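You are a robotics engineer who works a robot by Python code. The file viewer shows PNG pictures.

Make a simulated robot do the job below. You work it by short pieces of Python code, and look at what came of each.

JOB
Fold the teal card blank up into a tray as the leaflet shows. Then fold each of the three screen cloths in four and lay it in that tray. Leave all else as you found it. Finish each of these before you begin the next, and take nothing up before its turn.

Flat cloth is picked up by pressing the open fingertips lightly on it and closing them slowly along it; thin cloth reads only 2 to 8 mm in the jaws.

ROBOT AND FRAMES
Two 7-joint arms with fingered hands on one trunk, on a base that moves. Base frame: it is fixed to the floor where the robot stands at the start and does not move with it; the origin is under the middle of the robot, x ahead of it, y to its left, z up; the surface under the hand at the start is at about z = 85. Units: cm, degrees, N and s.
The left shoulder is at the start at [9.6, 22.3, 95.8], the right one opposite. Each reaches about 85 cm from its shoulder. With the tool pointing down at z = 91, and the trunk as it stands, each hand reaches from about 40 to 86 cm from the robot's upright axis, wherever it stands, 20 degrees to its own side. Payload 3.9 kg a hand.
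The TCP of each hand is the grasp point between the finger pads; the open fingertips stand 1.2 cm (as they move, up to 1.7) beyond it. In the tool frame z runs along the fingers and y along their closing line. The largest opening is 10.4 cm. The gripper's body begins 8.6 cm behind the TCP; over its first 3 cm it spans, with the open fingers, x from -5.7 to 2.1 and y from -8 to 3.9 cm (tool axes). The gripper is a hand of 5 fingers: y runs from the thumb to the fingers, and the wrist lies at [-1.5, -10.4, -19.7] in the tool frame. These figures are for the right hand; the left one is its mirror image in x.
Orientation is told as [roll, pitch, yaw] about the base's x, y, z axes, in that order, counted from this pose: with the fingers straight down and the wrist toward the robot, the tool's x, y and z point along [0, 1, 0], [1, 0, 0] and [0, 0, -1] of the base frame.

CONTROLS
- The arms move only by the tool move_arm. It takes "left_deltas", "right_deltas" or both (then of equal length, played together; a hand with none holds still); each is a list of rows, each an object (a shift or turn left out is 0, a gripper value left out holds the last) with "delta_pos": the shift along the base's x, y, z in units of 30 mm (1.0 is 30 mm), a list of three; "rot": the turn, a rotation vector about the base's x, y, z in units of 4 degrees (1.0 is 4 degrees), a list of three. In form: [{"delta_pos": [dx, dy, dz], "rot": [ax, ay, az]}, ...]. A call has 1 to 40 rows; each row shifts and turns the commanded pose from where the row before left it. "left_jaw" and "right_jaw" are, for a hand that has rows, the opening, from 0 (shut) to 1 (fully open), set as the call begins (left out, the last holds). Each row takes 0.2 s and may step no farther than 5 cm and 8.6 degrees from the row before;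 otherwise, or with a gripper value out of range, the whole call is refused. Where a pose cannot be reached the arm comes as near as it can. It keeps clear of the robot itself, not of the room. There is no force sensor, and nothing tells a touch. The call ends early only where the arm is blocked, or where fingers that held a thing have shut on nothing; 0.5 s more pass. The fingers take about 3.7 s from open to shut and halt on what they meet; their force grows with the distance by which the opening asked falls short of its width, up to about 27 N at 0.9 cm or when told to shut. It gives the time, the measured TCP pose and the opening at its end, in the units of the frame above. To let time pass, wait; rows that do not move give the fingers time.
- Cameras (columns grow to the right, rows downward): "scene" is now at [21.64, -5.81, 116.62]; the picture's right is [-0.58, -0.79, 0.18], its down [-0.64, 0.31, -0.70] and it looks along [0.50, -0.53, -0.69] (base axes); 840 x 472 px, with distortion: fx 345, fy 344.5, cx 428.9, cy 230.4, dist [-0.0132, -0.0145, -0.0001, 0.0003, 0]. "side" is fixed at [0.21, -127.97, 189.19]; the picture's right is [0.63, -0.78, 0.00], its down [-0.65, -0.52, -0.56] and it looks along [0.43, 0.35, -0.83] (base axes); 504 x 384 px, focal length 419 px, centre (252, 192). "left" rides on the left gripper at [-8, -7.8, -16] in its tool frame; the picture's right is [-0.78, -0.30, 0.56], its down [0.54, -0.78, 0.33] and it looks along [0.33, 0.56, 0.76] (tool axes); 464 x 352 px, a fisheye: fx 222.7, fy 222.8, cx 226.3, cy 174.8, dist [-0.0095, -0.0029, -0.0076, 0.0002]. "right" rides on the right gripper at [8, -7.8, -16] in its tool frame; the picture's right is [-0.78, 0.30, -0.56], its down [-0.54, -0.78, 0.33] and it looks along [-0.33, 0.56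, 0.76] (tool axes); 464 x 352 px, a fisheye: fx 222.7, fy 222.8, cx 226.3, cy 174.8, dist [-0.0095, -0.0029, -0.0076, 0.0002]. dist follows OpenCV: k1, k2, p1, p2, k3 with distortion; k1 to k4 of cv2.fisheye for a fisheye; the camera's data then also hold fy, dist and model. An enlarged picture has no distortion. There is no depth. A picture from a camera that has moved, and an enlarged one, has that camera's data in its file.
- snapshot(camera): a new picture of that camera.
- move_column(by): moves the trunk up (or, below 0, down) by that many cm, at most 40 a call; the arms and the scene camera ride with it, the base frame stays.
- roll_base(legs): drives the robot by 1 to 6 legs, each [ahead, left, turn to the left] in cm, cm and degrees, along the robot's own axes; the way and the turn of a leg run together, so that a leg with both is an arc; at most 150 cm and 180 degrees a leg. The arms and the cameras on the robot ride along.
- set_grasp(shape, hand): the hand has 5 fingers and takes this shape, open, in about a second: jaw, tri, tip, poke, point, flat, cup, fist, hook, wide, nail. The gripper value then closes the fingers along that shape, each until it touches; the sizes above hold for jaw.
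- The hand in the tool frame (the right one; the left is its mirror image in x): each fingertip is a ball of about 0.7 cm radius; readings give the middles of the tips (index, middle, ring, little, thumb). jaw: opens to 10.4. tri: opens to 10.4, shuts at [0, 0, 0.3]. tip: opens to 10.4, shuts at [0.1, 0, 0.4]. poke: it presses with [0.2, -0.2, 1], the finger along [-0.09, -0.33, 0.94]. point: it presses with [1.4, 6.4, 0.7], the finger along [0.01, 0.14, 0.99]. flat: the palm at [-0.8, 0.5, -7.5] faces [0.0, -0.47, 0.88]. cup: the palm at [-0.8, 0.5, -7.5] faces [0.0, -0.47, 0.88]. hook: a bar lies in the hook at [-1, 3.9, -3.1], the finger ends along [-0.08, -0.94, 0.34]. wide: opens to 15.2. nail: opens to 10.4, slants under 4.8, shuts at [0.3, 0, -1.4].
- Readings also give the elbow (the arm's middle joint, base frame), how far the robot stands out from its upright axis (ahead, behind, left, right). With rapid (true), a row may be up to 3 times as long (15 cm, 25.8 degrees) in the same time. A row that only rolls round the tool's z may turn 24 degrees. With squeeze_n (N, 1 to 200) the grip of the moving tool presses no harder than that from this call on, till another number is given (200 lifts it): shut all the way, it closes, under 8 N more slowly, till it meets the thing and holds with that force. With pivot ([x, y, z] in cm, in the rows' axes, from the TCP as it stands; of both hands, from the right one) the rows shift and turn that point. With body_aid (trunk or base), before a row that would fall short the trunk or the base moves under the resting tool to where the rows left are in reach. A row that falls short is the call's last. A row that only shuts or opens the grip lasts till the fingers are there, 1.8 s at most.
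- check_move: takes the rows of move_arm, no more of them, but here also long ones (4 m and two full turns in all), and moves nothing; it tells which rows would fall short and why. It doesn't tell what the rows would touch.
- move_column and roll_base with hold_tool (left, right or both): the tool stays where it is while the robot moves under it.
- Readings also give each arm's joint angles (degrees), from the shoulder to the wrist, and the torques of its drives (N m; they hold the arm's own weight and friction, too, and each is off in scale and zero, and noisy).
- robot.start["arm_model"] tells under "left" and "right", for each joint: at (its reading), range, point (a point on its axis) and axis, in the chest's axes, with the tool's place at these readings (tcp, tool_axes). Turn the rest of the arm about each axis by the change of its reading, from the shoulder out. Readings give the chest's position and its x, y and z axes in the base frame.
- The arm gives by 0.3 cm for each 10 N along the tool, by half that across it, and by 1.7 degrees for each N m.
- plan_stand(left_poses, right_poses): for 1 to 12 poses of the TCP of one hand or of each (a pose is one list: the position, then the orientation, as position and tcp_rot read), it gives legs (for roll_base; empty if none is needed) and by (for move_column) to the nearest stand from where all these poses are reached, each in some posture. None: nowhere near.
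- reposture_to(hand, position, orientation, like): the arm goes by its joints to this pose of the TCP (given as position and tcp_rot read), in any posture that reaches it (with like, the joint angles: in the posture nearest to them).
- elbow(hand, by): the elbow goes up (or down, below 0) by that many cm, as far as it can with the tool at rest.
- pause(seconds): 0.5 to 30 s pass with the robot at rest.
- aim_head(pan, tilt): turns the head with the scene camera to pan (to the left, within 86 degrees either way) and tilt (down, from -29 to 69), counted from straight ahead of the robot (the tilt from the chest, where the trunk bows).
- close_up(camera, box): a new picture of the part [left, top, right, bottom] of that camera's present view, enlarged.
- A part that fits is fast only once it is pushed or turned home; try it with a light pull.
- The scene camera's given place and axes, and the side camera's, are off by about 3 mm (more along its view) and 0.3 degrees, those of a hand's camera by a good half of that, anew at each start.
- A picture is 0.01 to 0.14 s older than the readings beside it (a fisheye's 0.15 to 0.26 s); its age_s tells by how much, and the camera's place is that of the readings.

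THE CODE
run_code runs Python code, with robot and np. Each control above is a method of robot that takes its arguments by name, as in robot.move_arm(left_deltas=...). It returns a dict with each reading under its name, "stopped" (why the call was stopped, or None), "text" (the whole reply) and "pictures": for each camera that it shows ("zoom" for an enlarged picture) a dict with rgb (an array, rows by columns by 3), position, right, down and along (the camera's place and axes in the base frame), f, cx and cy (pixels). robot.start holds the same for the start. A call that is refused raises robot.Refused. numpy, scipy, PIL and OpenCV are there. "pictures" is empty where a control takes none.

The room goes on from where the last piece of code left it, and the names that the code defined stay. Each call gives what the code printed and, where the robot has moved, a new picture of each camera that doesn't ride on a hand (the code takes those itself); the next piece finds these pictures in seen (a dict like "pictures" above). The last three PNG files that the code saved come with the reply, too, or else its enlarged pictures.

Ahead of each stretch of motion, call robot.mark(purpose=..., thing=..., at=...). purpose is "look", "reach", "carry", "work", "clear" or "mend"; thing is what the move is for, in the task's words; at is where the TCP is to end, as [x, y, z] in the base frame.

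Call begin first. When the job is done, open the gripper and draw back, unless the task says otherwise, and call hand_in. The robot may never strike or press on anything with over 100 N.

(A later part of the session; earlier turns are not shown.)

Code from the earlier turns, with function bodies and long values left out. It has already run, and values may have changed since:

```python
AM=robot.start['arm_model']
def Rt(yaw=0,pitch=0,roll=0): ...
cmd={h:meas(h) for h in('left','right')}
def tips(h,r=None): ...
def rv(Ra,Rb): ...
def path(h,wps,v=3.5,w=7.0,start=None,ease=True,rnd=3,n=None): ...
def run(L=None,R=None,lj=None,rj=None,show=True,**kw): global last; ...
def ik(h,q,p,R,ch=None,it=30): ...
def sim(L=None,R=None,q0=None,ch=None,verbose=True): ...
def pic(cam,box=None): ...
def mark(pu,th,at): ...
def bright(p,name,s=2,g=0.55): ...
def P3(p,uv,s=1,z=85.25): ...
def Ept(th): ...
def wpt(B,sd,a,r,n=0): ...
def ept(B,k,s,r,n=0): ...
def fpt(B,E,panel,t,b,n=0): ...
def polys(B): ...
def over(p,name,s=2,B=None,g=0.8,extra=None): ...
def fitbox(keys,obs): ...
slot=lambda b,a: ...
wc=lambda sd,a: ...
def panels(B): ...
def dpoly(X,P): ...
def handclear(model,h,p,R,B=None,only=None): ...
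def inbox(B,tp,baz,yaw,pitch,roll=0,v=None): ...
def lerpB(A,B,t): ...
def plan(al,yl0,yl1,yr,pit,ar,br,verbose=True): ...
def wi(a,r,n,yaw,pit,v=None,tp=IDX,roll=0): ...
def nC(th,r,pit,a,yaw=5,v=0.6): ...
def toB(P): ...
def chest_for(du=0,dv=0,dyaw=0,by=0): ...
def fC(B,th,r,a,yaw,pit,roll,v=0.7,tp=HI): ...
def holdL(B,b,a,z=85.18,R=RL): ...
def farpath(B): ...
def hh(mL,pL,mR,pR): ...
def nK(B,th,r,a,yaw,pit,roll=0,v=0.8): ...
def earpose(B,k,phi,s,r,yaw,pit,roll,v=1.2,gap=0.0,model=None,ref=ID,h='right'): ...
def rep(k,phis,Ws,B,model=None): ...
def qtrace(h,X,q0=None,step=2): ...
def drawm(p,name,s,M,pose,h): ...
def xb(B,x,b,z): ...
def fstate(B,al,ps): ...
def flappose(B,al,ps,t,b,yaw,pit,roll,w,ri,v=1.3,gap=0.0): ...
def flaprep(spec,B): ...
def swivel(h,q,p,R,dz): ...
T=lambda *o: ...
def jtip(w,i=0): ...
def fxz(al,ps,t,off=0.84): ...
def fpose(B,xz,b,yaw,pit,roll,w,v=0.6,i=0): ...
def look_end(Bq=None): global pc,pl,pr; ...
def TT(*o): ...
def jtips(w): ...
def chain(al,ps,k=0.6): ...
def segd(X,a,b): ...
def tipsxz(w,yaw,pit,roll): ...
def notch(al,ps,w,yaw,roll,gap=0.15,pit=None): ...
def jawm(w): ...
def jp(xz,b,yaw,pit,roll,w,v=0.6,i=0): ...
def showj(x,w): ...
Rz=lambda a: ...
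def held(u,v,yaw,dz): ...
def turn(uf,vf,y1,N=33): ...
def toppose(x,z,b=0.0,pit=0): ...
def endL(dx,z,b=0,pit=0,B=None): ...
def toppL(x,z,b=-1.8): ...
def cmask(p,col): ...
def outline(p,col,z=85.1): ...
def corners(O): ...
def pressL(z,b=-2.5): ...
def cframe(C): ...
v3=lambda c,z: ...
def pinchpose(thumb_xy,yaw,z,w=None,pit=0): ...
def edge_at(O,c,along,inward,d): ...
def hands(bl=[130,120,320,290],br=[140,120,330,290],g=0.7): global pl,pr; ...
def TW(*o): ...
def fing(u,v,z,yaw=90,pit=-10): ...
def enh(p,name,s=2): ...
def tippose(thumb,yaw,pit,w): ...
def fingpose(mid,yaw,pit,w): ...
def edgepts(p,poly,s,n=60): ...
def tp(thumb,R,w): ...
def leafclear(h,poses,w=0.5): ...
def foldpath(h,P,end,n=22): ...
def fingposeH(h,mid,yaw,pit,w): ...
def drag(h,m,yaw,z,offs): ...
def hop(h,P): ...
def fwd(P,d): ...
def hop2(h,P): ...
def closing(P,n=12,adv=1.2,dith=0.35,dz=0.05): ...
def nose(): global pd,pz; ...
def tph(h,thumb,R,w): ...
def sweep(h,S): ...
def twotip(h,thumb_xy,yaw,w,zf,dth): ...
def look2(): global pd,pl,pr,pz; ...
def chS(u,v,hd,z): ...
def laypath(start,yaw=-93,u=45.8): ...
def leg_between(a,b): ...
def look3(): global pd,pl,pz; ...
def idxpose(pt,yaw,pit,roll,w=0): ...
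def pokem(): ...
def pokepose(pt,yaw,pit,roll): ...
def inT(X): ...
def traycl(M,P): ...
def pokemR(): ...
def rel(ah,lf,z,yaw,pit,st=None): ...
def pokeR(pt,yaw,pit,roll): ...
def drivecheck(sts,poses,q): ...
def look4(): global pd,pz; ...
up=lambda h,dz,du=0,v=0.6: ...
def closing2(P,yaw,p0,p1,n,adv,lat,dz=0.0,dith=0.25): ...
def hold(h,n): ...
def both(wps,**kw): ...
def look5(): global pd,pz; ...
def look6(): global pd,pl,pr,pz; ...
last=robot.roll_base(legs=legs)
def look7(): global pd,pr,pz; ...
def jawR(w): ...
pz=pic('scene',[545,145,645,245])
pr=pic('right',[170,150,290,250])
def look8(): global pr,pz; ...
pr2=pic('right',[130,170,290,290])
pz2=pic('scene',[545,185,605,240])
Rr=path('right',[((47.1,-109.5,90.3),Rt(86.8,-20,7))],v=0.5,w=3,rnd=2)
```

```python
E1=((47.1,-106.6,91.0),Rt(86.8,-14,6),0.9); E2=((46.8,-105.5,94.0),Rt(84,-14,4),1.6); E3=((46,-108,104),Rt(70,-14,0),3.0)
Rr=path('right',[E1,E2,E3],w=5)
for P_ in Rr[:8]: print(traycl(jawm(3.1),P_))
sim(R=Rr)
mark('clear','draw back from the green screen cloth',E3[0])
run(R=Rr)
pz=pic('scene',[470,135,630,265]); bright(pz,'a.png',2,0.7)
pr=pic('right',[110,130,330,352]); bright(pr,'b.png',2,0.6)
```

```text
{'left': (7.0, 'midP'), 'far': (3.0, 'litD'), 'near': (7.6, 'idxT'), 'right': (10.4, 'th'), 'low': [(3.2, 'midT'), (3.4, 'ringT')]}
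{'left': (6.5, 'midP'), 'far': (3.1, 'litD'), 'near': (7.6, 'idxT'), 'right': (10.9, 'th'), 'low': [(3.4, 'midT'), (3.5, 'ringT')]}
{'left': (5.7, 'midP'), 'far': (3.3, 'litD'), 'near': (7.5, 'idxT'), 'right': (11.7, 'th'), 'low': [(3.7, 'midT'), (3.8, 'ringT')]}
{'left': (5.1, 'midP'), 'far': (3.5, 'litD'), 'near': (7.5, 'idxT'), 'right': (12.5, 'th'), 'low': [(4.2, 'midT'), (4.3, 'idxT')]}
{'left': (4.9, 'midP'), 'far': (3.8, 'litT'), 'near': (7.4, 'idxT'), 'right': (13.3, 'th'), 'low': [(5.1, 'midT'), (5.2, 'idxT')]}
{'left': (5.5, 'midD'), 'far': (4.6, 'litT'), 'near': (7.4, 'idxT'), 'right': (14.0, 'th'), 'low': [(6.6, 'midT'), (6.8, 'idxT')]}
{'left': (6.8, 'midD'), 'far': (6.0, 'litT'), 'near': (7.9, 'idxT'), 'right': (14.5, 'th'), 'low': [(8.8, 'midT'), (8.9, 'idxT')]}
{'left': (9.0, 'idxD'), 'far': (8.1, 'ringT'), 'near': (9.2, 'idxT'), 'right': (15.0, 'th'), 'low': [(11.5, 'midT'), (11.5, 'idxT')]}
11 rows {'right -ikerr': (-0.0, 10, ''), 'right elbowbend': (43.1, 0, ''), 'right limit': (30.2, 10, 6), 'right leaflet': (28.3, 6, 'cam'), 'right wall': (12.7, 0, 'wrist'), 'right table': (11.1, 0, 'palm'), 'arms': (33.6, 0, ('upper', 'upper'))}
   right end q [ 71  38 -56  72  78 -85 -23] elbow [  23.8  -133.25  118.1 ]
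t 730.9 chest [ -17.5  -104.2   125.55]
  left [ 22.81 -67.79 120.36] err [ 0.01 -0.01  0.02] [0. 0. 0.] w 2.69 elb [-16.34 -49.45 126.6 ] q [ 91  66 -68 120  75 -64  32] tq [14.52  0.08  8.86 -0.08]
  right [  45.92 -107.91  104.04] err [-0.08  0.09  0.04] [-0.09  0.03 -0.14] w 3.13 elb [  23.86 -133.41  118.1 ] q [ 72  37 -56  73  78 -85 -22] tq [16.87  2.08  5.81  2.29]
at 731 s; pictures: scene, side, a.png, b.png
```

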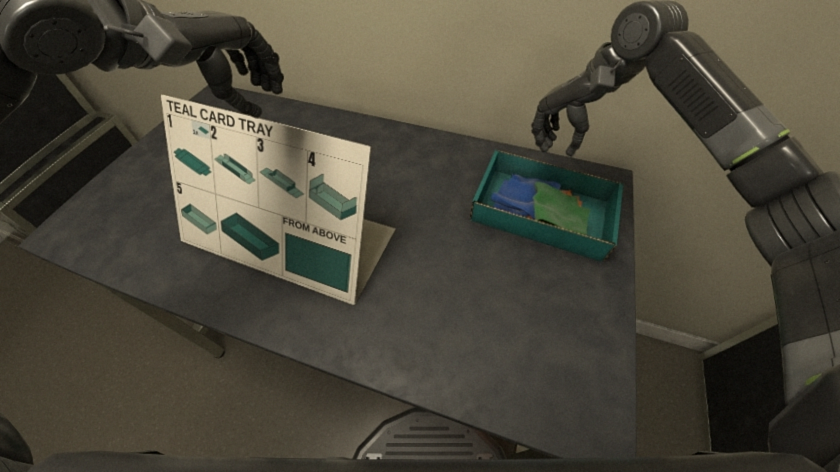

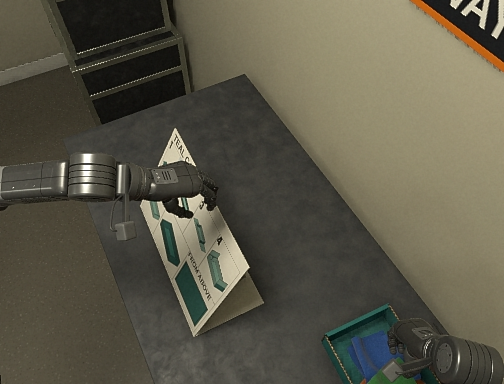

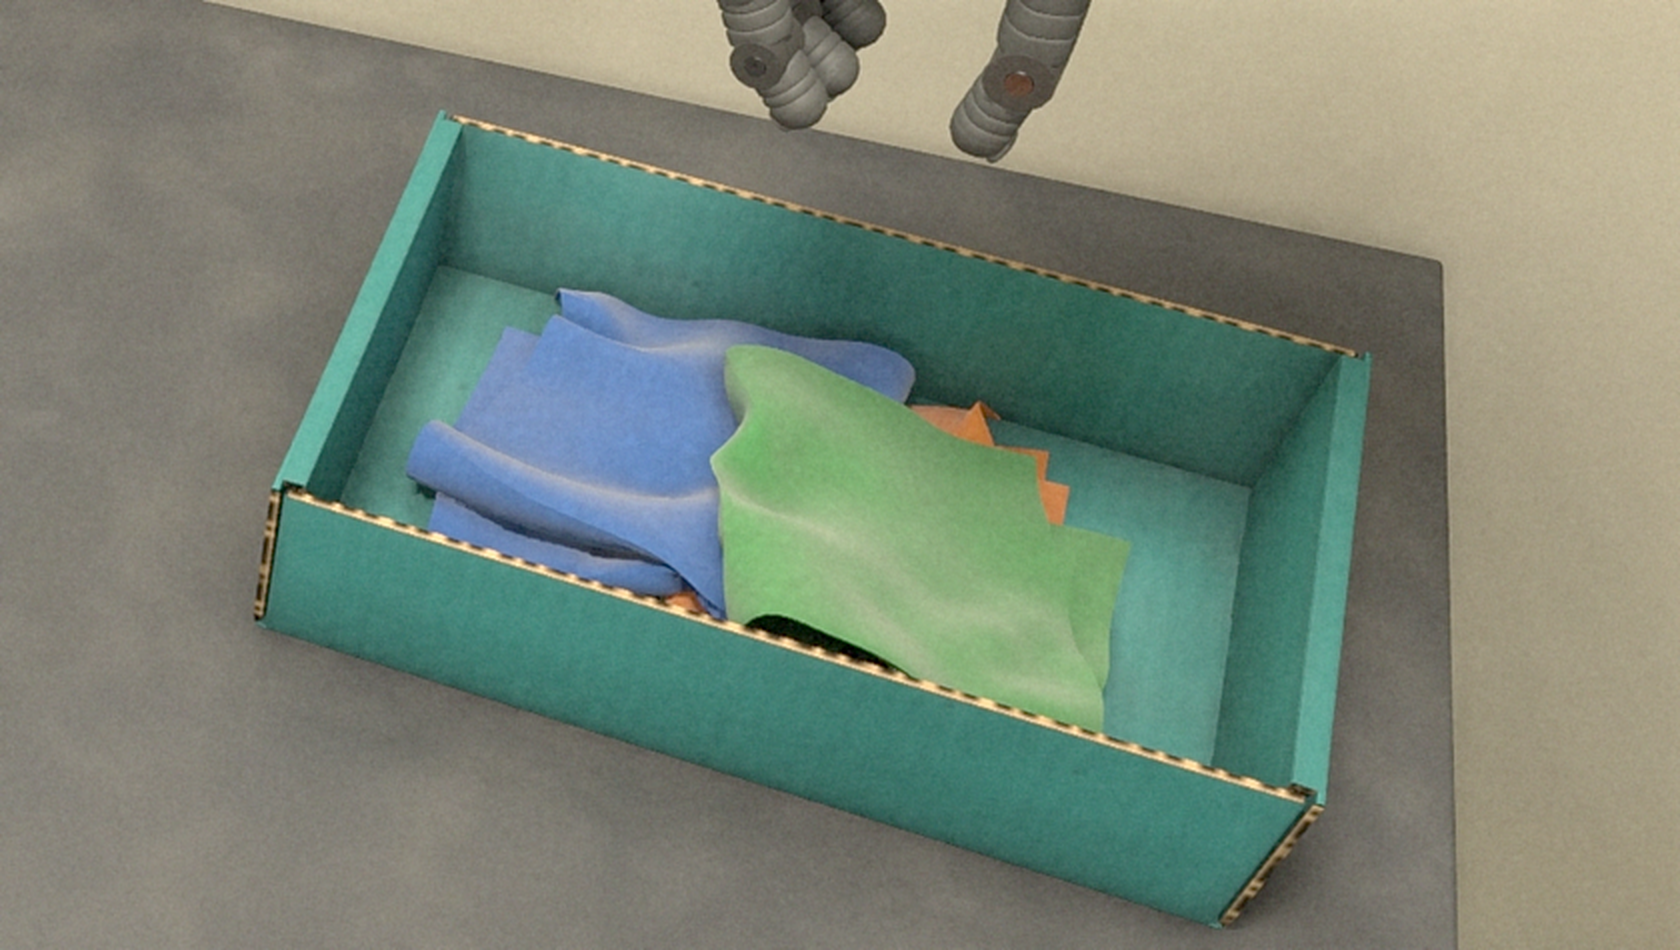

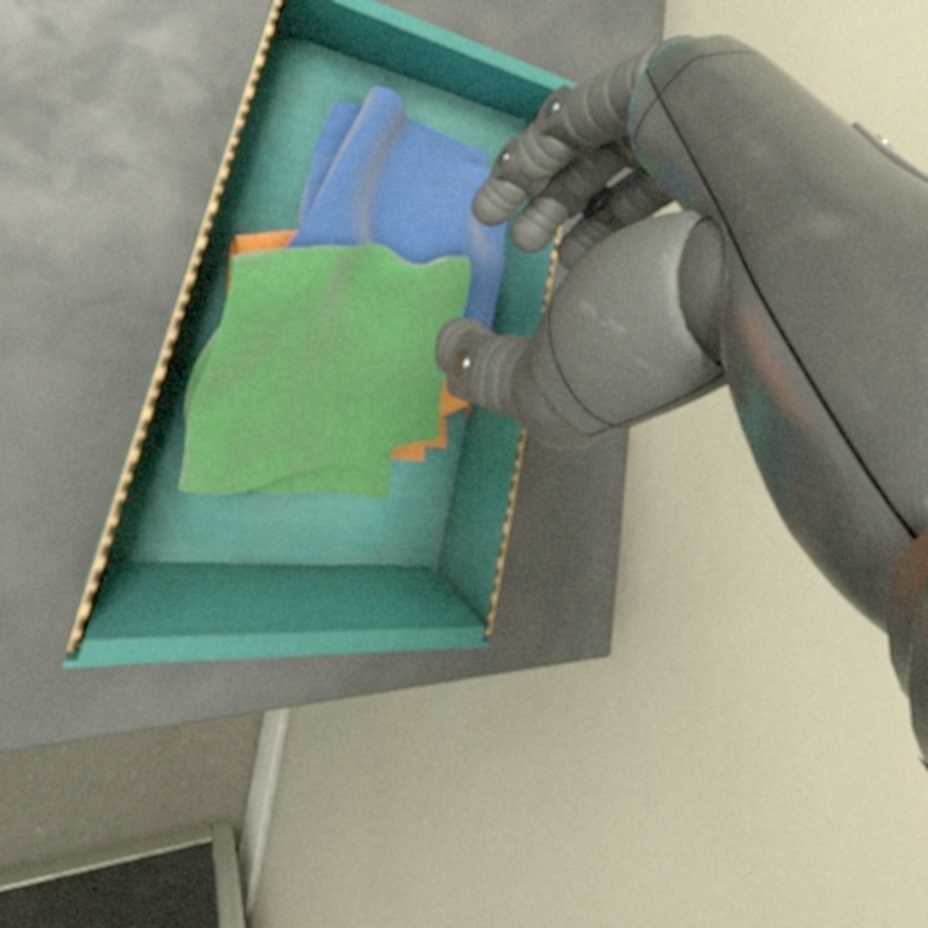

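```python
for nm,a,b in (('inner corner',(1130,542),(388,498)),('top corner',(1035,457),(438,438)),('fold far end',(740,346),(468,258)),('fold near end',(760,617),(234,255)),('fold mid',(712,460),(378,245))):
    print(nm,TW((pz,a,2),(pr,b,2)))
print('nose tail',np.round(P3(pr,(180,488),2,85.8),1))
pr2=pic('right',[145,150,245,260]); bright(pr2,'c.png',2.2,0.8)
pz2=pic('scene',[520,175,600,235]); bright(pz2,'d.png',2,0.6)
ps=pic('side',[320,295,440,384]); bright(ps,'e.png',2,0.6)
```

```text
inner corner (array([  50.77, -120.06,   85.58]), array([0.08, 0.08]))
top corner (array([  53.12, -116.84,   85.92]), array([0.06, 0.06]))
fold far end (array([  52.06, -106.74,   88.78]), array([0.08, 0.08]))
fold near end (array([  39.74, -108.5 ,   90.57]), array([0.21, 0.21]))
fold mid (array([  46.76, -106.72,   88.93]), array([0.03, 0.03]))
nose tail [  40.1 -119.4   85.8]
at 731 s; pictures: c.png, d.png, e.png
```

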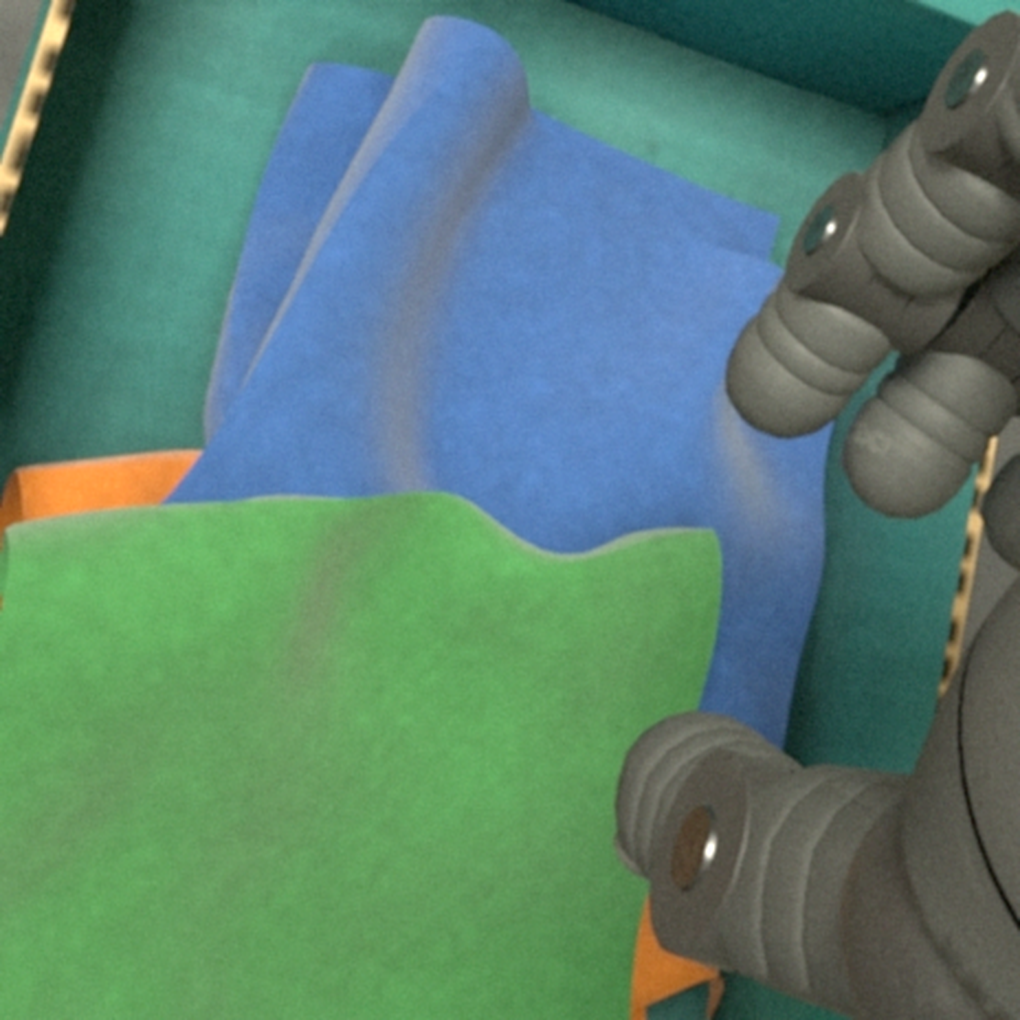

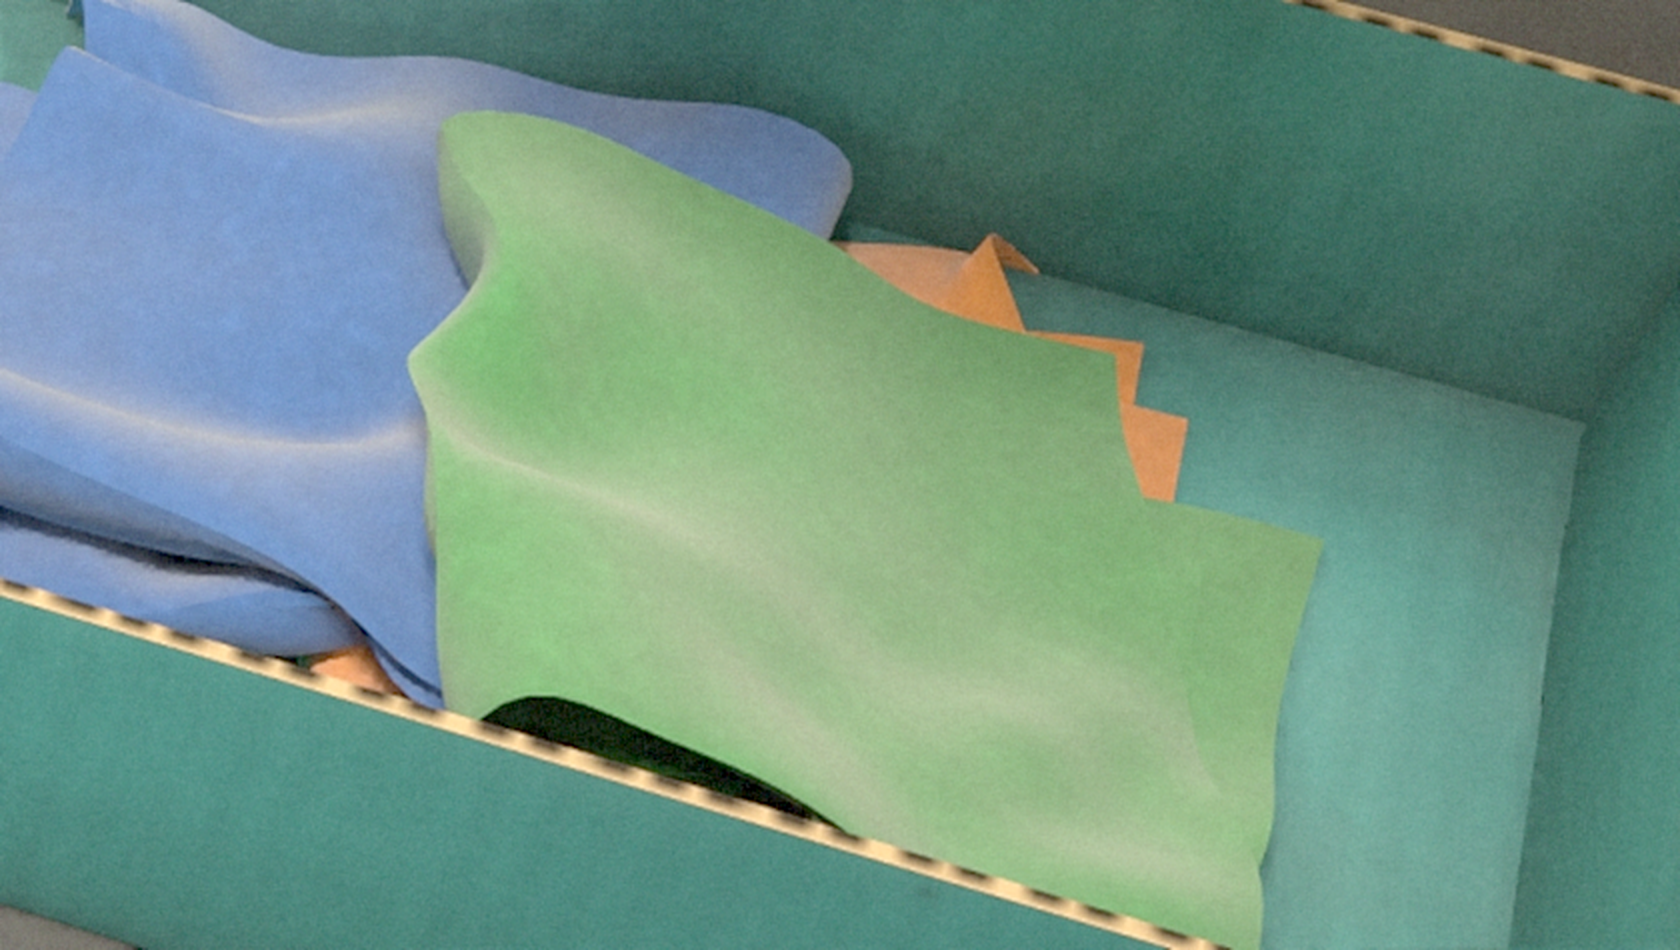

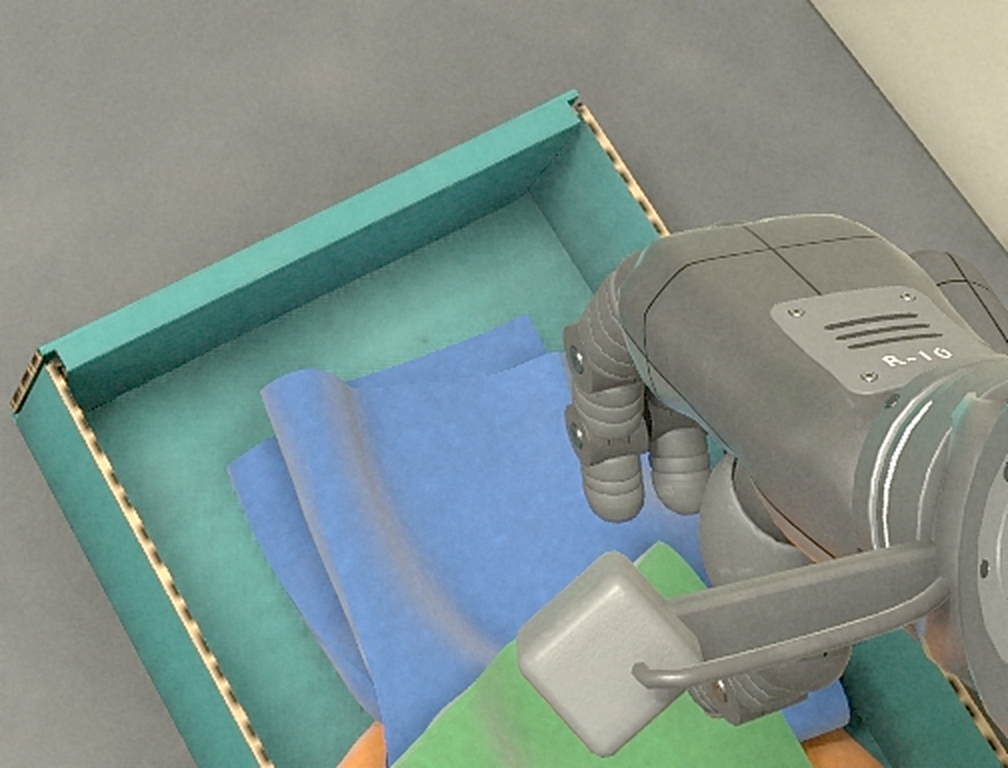

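```python
M=pokemR()
res=[]
q0=np.array(last['right_joint angles'])
for yaw in range(-90,121,15):
    for pitch in range(-30,41,10):
        for roll in range(-40,41,10):
            cl=[];
            for tip in ((50.2,-119.5,85.8),(51.8,-118.8,85.8)):
                P_=pokeR(tip,yaw,pitch,roll); o=traycl(M,P_); cl.append(min(o[k][0] for k in('left','far','near','right')))
            low=o['low'][0][0]
            if min(cl)>0.8:
                q,e,er=ik('right',q0,P_[0],P_[1],None)
                rng=np.array(AM['right']['range']); mg=np.minimum(q-rng[:,0],rng[:,1]-q).min()
                res.append((round(float(np.linalg.norm(rv(cmd['right'][1],P_[1])))),yaw,pitch,roll,min(cl),low,round(float(e),2),round(float(mg)),np.round(q).astype(int).tolist()))
res.sort()
for r in res[:45]: print(r)
print(len(res))
```

```text
(52, 45, 10, -40, 1.2, 0.9, 0.02, 56, [34, 48, -53, 88, -1, -43, 25])
(58, 45, 20, -40, 0.9, 0.6, 0.0, 56, [23, 45, -41, 88, -16, -34, 34])
(60, 30, 10, -40, 0.9, 0.9, 0.0, 55, [41, 43, -61, 85, -5, -60, 39])
(66, 30, 20, -40, 1.4, 0.6, 0.0, 58, [32, 43, -54, 86, -20, -55, 48])
(76, 15, 20, -40, 1.5, 0.6, 0.0, 43, [41, 37, -64, 81, -17, -72, 56])
(83, 0, 20, -30, 0.9, 1.0, 0.0, 36, [44, 35, -63, 78, -10, -79, 65])
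(83, 15, 30, -40, 1.3, 0.0, 0.01, 45, [34, 35, -59, 80, -32, -70, 65])
(87, 0, 20, -40, 1.1, 0.6, 0.0, 30, [48, 30, -69, 70, -12, -85, 63])
(90, 15, 40, -40, 1.0, -0.9, 0.0, 47, [28, 32, -53, 77, -48, -68, 75])
(93, 0, 30, -40, 1.8, 0.0, 0.0, 30, [43, 28, -66, 70, -26, -85, 70])
(96, -15, 20, -30, 1.0, 1.0, 0.0, 26, [50, 27, -67, 66, -6, -89, 72])
(100, 0, 40, -40, 1.9, -0.9, 0.0, 30, [38, 26, -63, 66, -39, -85, 78])
(101, -15, 30, -30, 1.5, 0.5, 0.01, 25, [45, 25, -65, 66, -19, -90, 78])
(105, -15, 30, -40, 1.5, 0.0, 0.0, 21, [50, 19, -71, 53, -18, -94, 76])
(107, -15, 40, -30, 1.7, -0.4, 0.0, 25, [41, 23, -63, 62, -33, -90, 84])
(111, -30, 30, -20, 0.9, 0.8, 0.0, 21, [47, 23, -63, 61, -16, -94, 87])
(111, -15, 40, -40, 2.2, -0.9, 0.01, 20, [46, 16, -69, 49, -30, -95, 83])
(114, -30, 30, -30, 1.4, 0.5, 0.01, 19, [52, 16, -68, 47, -13, -96, 84])
(115, -30, 40, -20, 1.3, -0.0, 0.0, 21, [44, 19, -62, 57, -29, -94, 92])
(119, -30, 40, -30, 2.0, -0.4, 0.0, 18, [50, 12, -67, 41, -25, -97, 90])
(123, -30, 40, -40, 1.4, -0.9, 0.56, 13, [55, 0, -71, 15, -20, -93, 90])
(124, -45, 30, -20, 1.4, 0.8, 0.01, 17, [54, 12, -65, 40, -10, -98, 93])
(125, -45, 40, -10, 0.9, 0.2, 0.0, 18, [46, 15, -60, 51, -27, -97, 100])
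(128, -45, 40, -20, 2.0, -0.0, 0.0, 18, [53, 7, -64, 31, -21, -97, 99])
(131, -45, 40, -30, 1.2, -0.4, 1.59, 15, [57, 1, -69, 17, -16, -97, 96])
(135, -60, 30, -10, 1.1, 1.1, 0.0, 17, [57, 8, -62, 30, -9, -98, 104])
(136, -60, 40, 0, 1.0, 0.4, 0.0, 16, [48, 10, -57, 41, -27, -99, 110])
(137, -60, 30, -20, 0.9, 0.8, 1.66, 13, [61, 2, -66, 15, -3, -97, 99])
(138, -60, 40, -10, 1.9, 0.2, 0.2, 2, [60, -5, -61, 4, -20, -89, 111])
(141, -60, 40, -20, 1.4, -0.0, 2.19, 15, [58, 1, -66, 18, -13, -100, 103])
(147, -75, 20, -10, 1.0, 1.6, 1.36, 13, [64, 4, -61, 15, 6, -97, 107])
(147, -75, 40, 10, 1.4, 0.4, 0.0, 17, [52, 3, -53, 25, -29, -98, 122])
(148, -75, 30, 0, 1.3, 1.3, 0.06, 5, [62, -2, -57, 7, -11, -91, 117])
(149, -75, 30, -10, 1.4, 1.1, 2.33, 2, [65, -3, -62, 4, -3, -95, 110])
(149, -75, 40, 0, 2.2, 0.4, 1.52, 13, [57, 0, -58, 15, -20, -99, 118])
(151, -75, 40, -10, 1.7, 0.2, 3.29, 2, [62, -5, -63, 4, -12, -98, 112])
(156, -90, 40, 30, 1.5, 0.2, 0.0, 19, [50, 0, -44, 21, -43, -96, 138])
(158, -90, 30, 30, 0.9, 1.3, 0.0, 16, [45, 7, -43, 40, -35, -99, 135])
(158, -90, 40, 20, 2.1, 0.4, 1.34, 2, [58, -6, -48, 4, -31, -94, 136])
(159, -90, 30, 20, 1.4, 1.4, 0.02, 17, [55, 2, -48, 23, -24, -98, 132])
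(160, -90, 20, 10, 1.1, 1.8, 0.02, 16, [61, 4, -51, 18, -6, -97, 127])
(160, -90, 30, 10, 1.8, 1.3, 1.46, 13, [60, 1, -53, 15, -14, -100, 127])
(160, -90, 40, 10, 2.1, 0.4, 2.79, 12, [57, -1, -54, 15, -21, -103, 126])
(161, -90, 20, 0, 1.1, 1.7, 2.04, 3, [67, -1, -56, 5, 3, -95, 120])
(161, -90, 30, 0, 1.1, 1.3, 3.41, 2, [65, -3, -58, 4, -5, -99, 120])
46
at 731 s; pictures: none, as the robot has not moved
```

```python
print(jtips(10.4), jtips(3.1)); print(np.round(last['right_fingertips'],2))
def thumbR(pt,yaw,pit,roll,w):
    R=Rt(yaw,pit,roll); return (np.array(pt,float)-R@jtips(w)[4],R)
def gtop(u,v): return np.interp(v,[-119,-116,-112,-108,-105,-103],[86,86.6,88,89.2,89,88])+np.clip((45-u)*0.3,0,1.6)
res=[]
for w in (8,10.4):
  Mj=jawm(w)
  for yaw in range(70,131,10):
    for pitch in (10,15,20,25,30):
        for roll in (-20,-10,0,10):
            cl=[];gc=[]
            for tip in ((50.2,-119.5,85.95),(51.8,-118.8,85.95)):
                P_=thumbR(tip,yaw,pitch,roll,w); o=traycl(Mj,P_); cl.append(min(o[k][0] for k in('left','far','near','right')))
                X=np.array([c for c,r,n in Mj if n!='th'])@P_[1].T+P_[0]; rr=np.array([r for c,r,n in Mj if n!='th'])
                gc.append(min(x[2]-r-gtop(x[0],x[1]) for x,r in zip(X,rr)))
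            if min(cl)>1.0 and min(gc)>0.7:
                q,e,er=ik('right',q0,P_[0],P_[1],None)
                mg=np.minimum(q-rng[:,0],rng[:,1]-q).min()
                res.append((round(float(np.linalg.norm(rv(cmd['right'][1],P_[1])))),w,yaw,pitch,roll,min(cl),round(float(min(gc)),1),round(float(e),2),round(float(mg)),np.round(q).astype(int).tolist()))
res.sort()
for r in res[:45]: print(r)
```

```text
[[ 0.6   5.92  0.38]
 [-1.08  5.92  0.38]
 [-2.79  5.94  0.  ]
 [-4.13  5.92 -1.33]
 [ 0.03 -5.98  0.32]] [[ 0.6   2.27  0.38]
 [-1.08  2.27  0.38]
 [-2.79  2.29  0.  ]
 [-4.13  2.27 -1.33]
 [ 0.03 -2.33  0.32]]
[[ 0.61  2.18  0.38]
 [-1.12  2.2   0.34]
 [-2.8   2.28  0.04]
 [-4.3   2.37 -1.27]
 [ 0.   -2.27  0.29]]
at 731 s; pictures: none, as the robot has not moved
```

```python
w=10.4; Mj=jawm(w)
for yaw in (87,105,120):
    for pitch in (15,22,30):
        for roll in (-10,0):
            tip=(50.2,-119.5,85.95); P_=thumbR(tip,yaw,pitch,roll,w); o=traycl(Mj,P_)
            o2=traycl(Mj,thumbR((51.8,-118.8,85.95),yaw,pitch,roll,w))
            X=np.array([c for c,r,n in Mj if n!='th'])@P_[1].T+P_[0]; rr=np.array([r for c,r,n in Mj if n!='th'])
            gc=min(x[2]-r-gtop(x[0],x[1]) for x,r in zip(X,rr))
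            q,e,er=ik('right',q0,P_[0],P_[1],None)
            print(yaw,pitch,roll,o['right'],o2['far'],round(gc,1),round(e,2),np.round(q).astype(int))
```

```text
87 15 -10 (1.9, 'th') (-1.2, 'litT') -1.0 0.0 [ 47  39 -39  50 105 -62 -89]
87 15 0 (1.9, 'th') (-1.6, 'litT') -0.9 0.0 [ 57  32 -41  29 105 -75 -93]
87 22 -10 (1.2, 'th') (-0.1, 'ringT') 0.5 0.0 [ 45  39 -35  47 111 -64 -95]
87 22 0 (1.2, 'th') (-0.3, 'ringT') 0.6 0.0 [  57   31  -37   22  110  -79 -100]
87 30 -10 (0.3, 'th') (0.6, 'ringT') 2.2 0.0 [  44   37  -30   42  117  -68 -102]
87 30 0 (0.3, 'th') (0.2, 'ringT') 2.3 0.3 [  64   26  -35    4  113  -86 -112]
105 15 -10 (1.5, 'th') (2.3, 'litT') -0.9 0.0 [  55   33  -42   33  106  -80 -108]
105 15 0 (1.8, 'th') (1.8, 'litT') -0.9 1.36 [  64   27  -45   15  103  -90 -109]
105 22 -10 (0.7, 'th') (2.3, 'litT') 0.7 0.02 [  59   30  -39   19  110  -86 -116]
105 22 0 (1.1, 'th') (1.9, 'th') 0.6 2.3 [  62   28  -41   15  107  -93 -111]
105 30 -10 (-0.1, 'th') (2.5, 'th') 2.4 1.08 [  63   27  -37    5  113  -93 -124]
105 30 0 (0.2, 'th') (1.7, 'th') 2.3 3.47 [  61   29  -38   15  111  -96 -111]
120 15 -10 (1.1, 'th') (2.5, 'th') -0.8 0.73 [  67   23  -47    5  103  -95 -130]
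120 15 0 (1.7, 'th') (2.0, 'th') -0.7 2.77 [  65   26  -48   16  101  -99 -117]
120 22 -10 (0.5, 'th') (2.4, 'th') 0.8 2.04 [  66   25  -44    5  106 -100 -130]
120 22 0 (1.0, 'th') (1.6, 'th') 0.9 4.02 [  65   27  -45   15  104 -102 -117]
120 30 -10 (-0.3, 'th') (2.0, 'th') 2.6 3.62 [  66   26  -41    4  109 -104 -129]
120 30 0 (0.3, 'th') (1.2, 'th') 2.6 5.32 [  64   29  -42   15  108 -106 -116]
at 731 s; pictures: none, as the robot has not moved
```

```python
def idxR(pt,yaw,pit,roll,w):
    R=Rt(yaw,pit,roll); return (np.array(pt,float)-R@jtips(w)[0],R)
def gtop(u,v):
    if v<-120.3 or u>54: return 85.3
    return np.interp(v,[-120,-118.5,-116,-112,-108,-105,-103],[85.5,85.8,86.6,88,89.2,89,88])+np.clip((46-u)*0.3,0,1.6)
res=[]
for w in (3.1,5):
  Mj=jawm(w); oth=[m for m in Mj if m[2]!='idxT']; Co=np.array([m[0] for m in oth]); ro_=np.array([m[1] for m in oth])
  for yaw in range(-15,91,15):
    for pitch in (-40,-30,-20,-10):
        for roll in (-50,-40,-30,-20):
            cl=[];gc=[]
            for tip in ((50.2,-119.5,85.95),(51.8,-118.8,85.95)):
                P_=idxR(tip,yaw,pitch,roll,w); o=traycl(Mj,P_); cl.append(min(o[k][0] for k in('left','far','near','right')))
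                X=Co@P_[1].T+P_[0]; g=[x[2]-r-gtop(x[0],x[1]) for x,r in zip(X,ro_)]; gc.append((min(g),oth[int(np.argmin(g))][2]))
            if min(cl)>0.5 and min(gc)[0]>0.3:
                q,e,er=ik('right',q0,P_[0],P_[1],None)
                mg=np.minimum(q-rng[:,0],rng[:,1]-q).min()
                res.append((round(float(np.linalg.norm(rv(cmd['right'][1],P_[1])))),w,yaw,pitch,roll,min(cl),round(float(min(gc)[0]),1),min(gc)[1],round(float(e),2),round(float(mg)),np.round(q).astype(int).tolist()))
res.sort()
for r in res[:45]: print(r)
print('poke')
oth=[m for m in M if m[2]!='idx']; Co=np.array([m[0] for m in oth]); ro_=np.array([m[1] for m in oth])
for yaw,pitch,roll in ((45,10,-40),(30,10,-40),(30,20,-40),(15,20,-40),(0,20,-30),(45,0,-45),(35,10,-45)):
    for tip in ((50.2,-119.5,85.8),(51.8,-118.8,85.8)):
        P_=pokeR(tip,yaw,pitch,roll); o=traycl(M,P_); X=Co@P_[1].T+P_[0]; g=[x[2]-r-gtop(x[0],x[1]) for x,r in zip(X,ro_)]
        print(yaw,pitch,roll,o['right'],o['far'],round(min(g),1),oth[int(np.argmin(g))][2])
```

```text
poke
45 10 -40 (1.2, 'thM') (2.8, 'curl') 0.5 th
45 10 -40 (2.0, 'thM') (1.2, 'curl') 0.4 th
30 10 -40 (2.0, 'curl') (2.4, 'curl') 0.3 th
30 10 -40 (2.8, 'curl') (0.9, 'curl') 0.1 th
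30 20 -40 (1.4, 'curl') (3.2, 'curl') -0.2 thM
30 20 -40 (2.1, 'curl') (1.7, 'curl') -0.2 th
15 20 -40 (1.7, 'curl') (3.0, 'curl') -0.6 thM
15 20 -40 (2.4, 'curl') (1.5, 'curl') -0.5 th
0 20 -30 (0.9, 'curl') (2.6, 'curl') -0.1 thM
0 20 -30 (1.7, 'curl') (1.1, 'curl') -0.2 th
45 0 -45 (1.9, 'thM') (2.3, 'curl') 0.6 th
45 0 -45 (2.6, 'thM') (0.9, 'curl') 0.4 th
35 10 -45 (2.4, 'curl') (2.8, 'curl') 0.1 th
35 10 -45 (3.2, 'curl') (1.2, 'curl') -0.1 th
at 731 s; pictures: none, as the robot has not moved
```

```python
pz2=pic('scene',[520,175,600,235])
for nm,uv in (('inner corner',(1322,543)),('inner far edge at top edge',(1143,498)),('inner edge',(1275,720)),('top corner',(1114,352)),('top edge',(1190,730)),('orange c1',(1186,420)),('orange c2',(1143,343)),('orange edge',(1173,502)),('orange curl',(1038,272))):
    print(nm,np.round(P3(pz2,uv,2,85.35),2))
print(np.round(P3(pr,(388,498),2,85.35),2))
ORI=(42,5,-42)
T0=(50.4,-119.35,85.8); T1=(52.0,-118.7,85.8)
H0=pokeR((49.2,-116.8,91.5),*ORI); H1=pokeR((50.3,-119.2,87.2),*ORI)
Rr=path('right',[(H0[0],H0[1],2.5),(H1[0],H1[1],1.2)],w=6)
sim(R=Rr)
for P_ in Rr[-8:]+[pokeR(T0,*ORI),pokeR(T1,*ORI)]: print(traycl(M,P_))
```

```text
inner corner [  50.92 -120.09   85.35]
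inner far edge at top edge [  50.97 -117.56   85.35]
inner edge [  47.34 -119.64   85.35]
top corner [  53.76 -116.94   85.35]
top edge [  46.78 -118.52   85.35]
orange c1 [  52.72 -118.05   85.35]
orange c2 [  54.08 -117.34   85.35]
orange edge [  51.03 -117.98   85.35]
orange curl [  55.05 -115.73   85.35]
[  50.87 -120.22   85.35]
15 rows {'right -ikerr': (-0.0, 14, ''), 'right elbowbend': (74.3, 0, ''), 'right limit': (31.8, 0, 6), 'right leaflet': (27.3, 5, 'cam'), 'right wall': (16.7, 0, 'palm'), 'right table': (6.0, 14, 'cam'), 'arms': (33.6, 0, ('upper', 'upper'))}
   right end q [ 42  50 -64  92   2 -53  28] elbow [  15.61 -141.77  109.6 ]
{'left': (15.0, 'idxP'), 'far': (6.3, 'idx'), 'near': (6.8, 'thM'), 'right': (7.9, 'idx'), 'low': [(9.6, 'th'), (9.6, 'th')]}
{'left': (14.9, 'idxP'), 'far': (5.5, 'idx'), 'near': (5.5, 'thM'), 'right': (6.5, 'thM'), 'low': [(8.0, 'th'), (8.0, 'th')]}
{'left': (14.9, 'idxP'), 'far': (5.0, 'idx'), 'near': (4.8, 'thM'), 'right': (5.1, 'thM'), 'low': [(6.6, 'th'), (6.6, 'th')]}
{'left': (15.1, 'idxP'), 'far': (4.6, 'curl'), 'near': (4.2, 'thM'), 'right': (4.1, 'thM'), 'low': [(5.4, 'th'), (5.4, 'th')]}
{'left': (15.4, 'idxP'), 'far': (3.9, 'curl'), 'near': (3.8, 'thM'), 'right': (3.3, 'thM'), 'low': [(4.4, 'th'), (4.4, 'th')]}
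{'left': (15.7, 'idxP'), 'far': (3.2, 'curl'), 'near': (3.3, 'thM'), 'right': (2.7, 'thM'), 'low': [(3.4, 'th'), (3.4, 'th')]}
{'left': (16.0, 'idxP'), 'far': (2.7, 'curl'), 'near': (3.1, 'thM'), 'right': (2.3, 'thM'), 'low': [(2.8, 'th'), (2.8, 'th')]}
{'left': (16.1, 'idxP'), 'far': (2.5, 'curl'), 'near': (3.0, 'thM'), 'right': (2.2, 'thM'), 'low': [(2.4, 'th'), (2.4, 'th')]}
{'left': (16.1, 'idxP'), 'far': (2.3, 'curl'), 'near': (2.7, 'thM'), 'right': (2.0, 'thM'), 'low': [(1.0, 'th'), (1.0, 'th')]}
{'left': (15.4, 'idxP'), 'far': (0.7, 'curl'), 'near': (4.2, 'thM'), 'right': (2.8, 'thM'), 'low': [(1.0, 'th'), (1.0, 'th')]}
at 731 s; pictures: 1232_zoom.png
```

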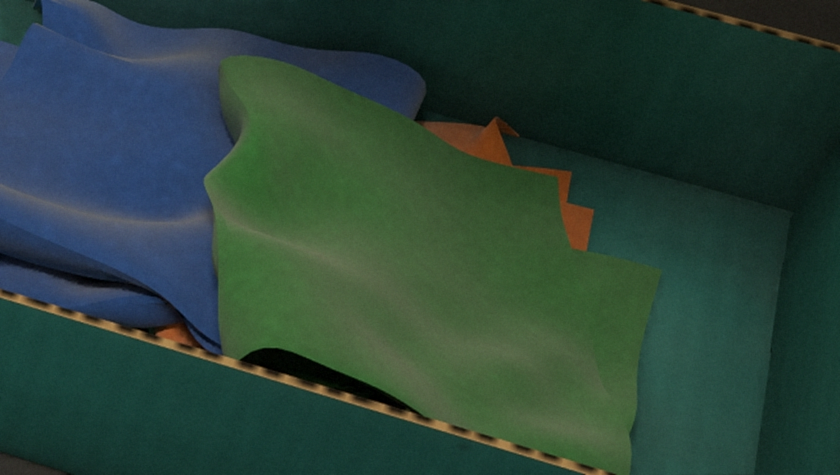

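```python
MF=M+[m for m in jawm(0) if m[2] in('palm','flange','wrist','cam')]
# camera bracket
for s in (0.3,0.6): MF.append((np.array([-1.5,-7,-15.3])+(np.array([8.5,-8.5,-17])-np.array([-1.5,-7,-15.3]))*s,2.0,'brk'))
def wallcl(Mm,P):
    X=inT(np.array([c for c,r,n in Mm])@P[1].T+P[0]); r=np.array([r for c,r,n in Mm]); h=np.maximum(X[:,2]-6.15,0)
    ax,ay=np.abs(X[:,0]),np.abs(X[:,1])
    dx=np.hypot(np.maximum(np.maximum(8.7-ax,ax-9.1),0),np.maximum(ay-14.5,0)); dy=np.hypot(np.maximum(np.maximum(13.3-ay,ay-14.5),0),np.maximum(ax-9.1,0))
    d=np.hypot(np.minimum(dx,dy),h)-r; i=d.argmin(); return round(float(d[i]),1),Mm[i][2]
oth=[m for m in MF if m[2]!='idx']; Co=np.array([m[0] for m in oth]); ro_=np.array([m[1] for m in oth])
T0=(50.3,-119.55,85.8); T1=(51.7,-118.8,85.8); res=[]
for yaw in range(20,66,5):
    for pitch in range(-15,21,5):
        for roll in range(-50,-24,5):
            c=[];g=[]
            for tip in (T0,T1):
                P_=pokeR(tip,yaw,pitch,roll); c.append(wallcl(MF,P_)); X=Co@P_[1].T+P_[0]; g.append(min(x[2]-r-gtop(x[0],x[1]) for x,r in zip(X,ro_)))
            res.append((round(min(min(c)[0],min(g)+0.3),2),yaw,pitch,roll,c,np.round(g,1).tolist()))
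res.sort(key=lambda r:-r[0])
for r in res[:15]: print(r)
```

```text
(0.9, 45, 10, -35, [(0.9, 'thM'), (1.0, 'curl')], [0.8, 0.6])
(np.float64(0.87), 50, 5, -40, [(0.9, 'thM'), (1.2, 'curl')], [0.7, 0.6])
(np.float64(0.83), 40, 10, -35, [(1.5, 'thM'), (0.9, 'curlP')], [0.7, 0.5])
(np.float64(0.83), 55, -5, -45, [(1.0, 'thM'), (0.9, 'curl')], [0.8, 0.5])
(0.8, 35, 15, -30, [(0.8, 'curl'), (0.9, 'curl')], [0.7, 0.5])
(0.8, 40, 15, -30, [(0.8, 'curl'), (0.9, 'curl')], [0.8, 0.6])
(np.float64(0.8), 45, 5, -40, [(1.4, 'thM'), (1.0, 'curl')], [0.7, 0.5])
(0.8, 50, 0, -40, [(1.1, 'thM'), (0.8, 'curl')], [0.9, 0.7])
(0.8, 55, 0, -45, [(0.8, 'thM'), (1.3, 'curl')], [0.7, 0.5])
(np.float64(0.75), 45, 15, -35, [(0.8, 'thM'), (1.3, 'curl')], [0.6, 0.4])
(np.float64(0.75), 50, 0, -45, [(1.3, 'thM'), (1.2, 'curl')], [0.6, 0.5])
(np.float64(0.74), 35, 10, -35, [(1.5, 'curl'), (0.8, 'curl')], [0.7, 0.4])
(np.float64(0.71), 40, 5, -40, [(1.9, 'thM'), (0.8, 'curl')], [0.6, 0.4])
(0.7, 30, 15, -30, [(0.7, 'curl'), (0.9, 'curl')], [0.7, 0.4])
(0.7, 45, 5, -35, [(1.2, 'thM'), (0.7, 'curl')], [0.9, 0.8])
at 731 s; pictures: none, as the robot has not moved
```

```python
ORI=(43,8,-37)
H0=pokeR((49.8,-117.3,91.8),*ORI); H1=pokeR((50.3,-119.4,87.3),*ORI)
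mark('reach','green screen cloth: corner that sticks out',H1[0])
last=robot.set_grasp(shape='poke',hand='right')
print(np.round(last['right_fingertips'],2), last['stopped'])
Rr=path('right',[(H0[0],H0[1],2.5),(H1[0],H1[1],1.2)],w=6)
print([wallcl(MF,P_) for P_ in Rr]); sim(R=Rr)
assert min(wallcl(MF,P_)[0] for P_ in Rr)>0.9
run(R=Rr)
print(np.round(tips('right'),2))
pz=pic('scene',[510,165,630,265]); bright(pz,'a.png',1.7,0.7)
pr=pic('right',[110,110,330,330]); bright(pr,'b.png',2,0.6)
```

```text
[[ 0.1   0.51  0.57]
 [-0.89 -0.27 -4.55]
 [-2.49 -0.72 -5.04]
 [-3.86 -0.84 -5.57]
 [ 1.18  0.18 -3.9 ]] None
[(13.4, 'idx'), (12.8, 'idx'), (12.0, 'idx'), (10.7, 'idx'), (9.4, 'idx'), (8.1, 'idx'), (6.9, 'idx'), (5.8, 'idx'), (4.9, 'idx'), (4.4, 'idx'), (3.4, 'thM'), (2.6, 'thM'), (2.0, 'thM'), (1.6, 'thM'), (1.5, 'thM')]
15 rows {'right -ikerr': (-0.0, 14, ''), 'right elbowbend': (74.2, 0, ''), 'right limit': (31.8, 0, 6), 'right leaflet': (28.3, 4, 'cam'), 'right wall': (16.6, 0, 'palm'), 'right table': (7.1, 14, 'cam'), 'arms': (33.6, 0, ('upper', 'upper'))}
   right end q [ 38  52 -59  93   6 -47  27] elbow [  14.53 -143.    109.55]
t 736.0 chest [ -17.55 -104.28  125.5 ]
  left [ 22.8  -67.84 120.37] err [ 0.01 -0.05  0.03] [ 0.1  -0.01  0.03] w 2.69 elb [-16.24 -49.41 126.5 ] q [ 91  66 -68 119  75 -64  32] tq [15.01  0.34  8.85  0.37]
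  right [  49.97 -119.48   87.8 ] err [-0.09  0.06  0.08] [ 0.21  0.06 -0.01] w 0.0 elb [  14.57 -143.24  109.5 ] q [ 39  52 -59  93   6 -48  27] tq [11.66  6.55  5.87  2.97]
[[  50.11 -119.37   87.46]
 [  47.82 -118.67   92.02]
 [  47.91 -119.57   93.52]
 [  48.06 -120.25   94.76]
 [  47.46 -117.81   90.65]]
at 736 s; pictures: scene, side, a.png, b.png
```

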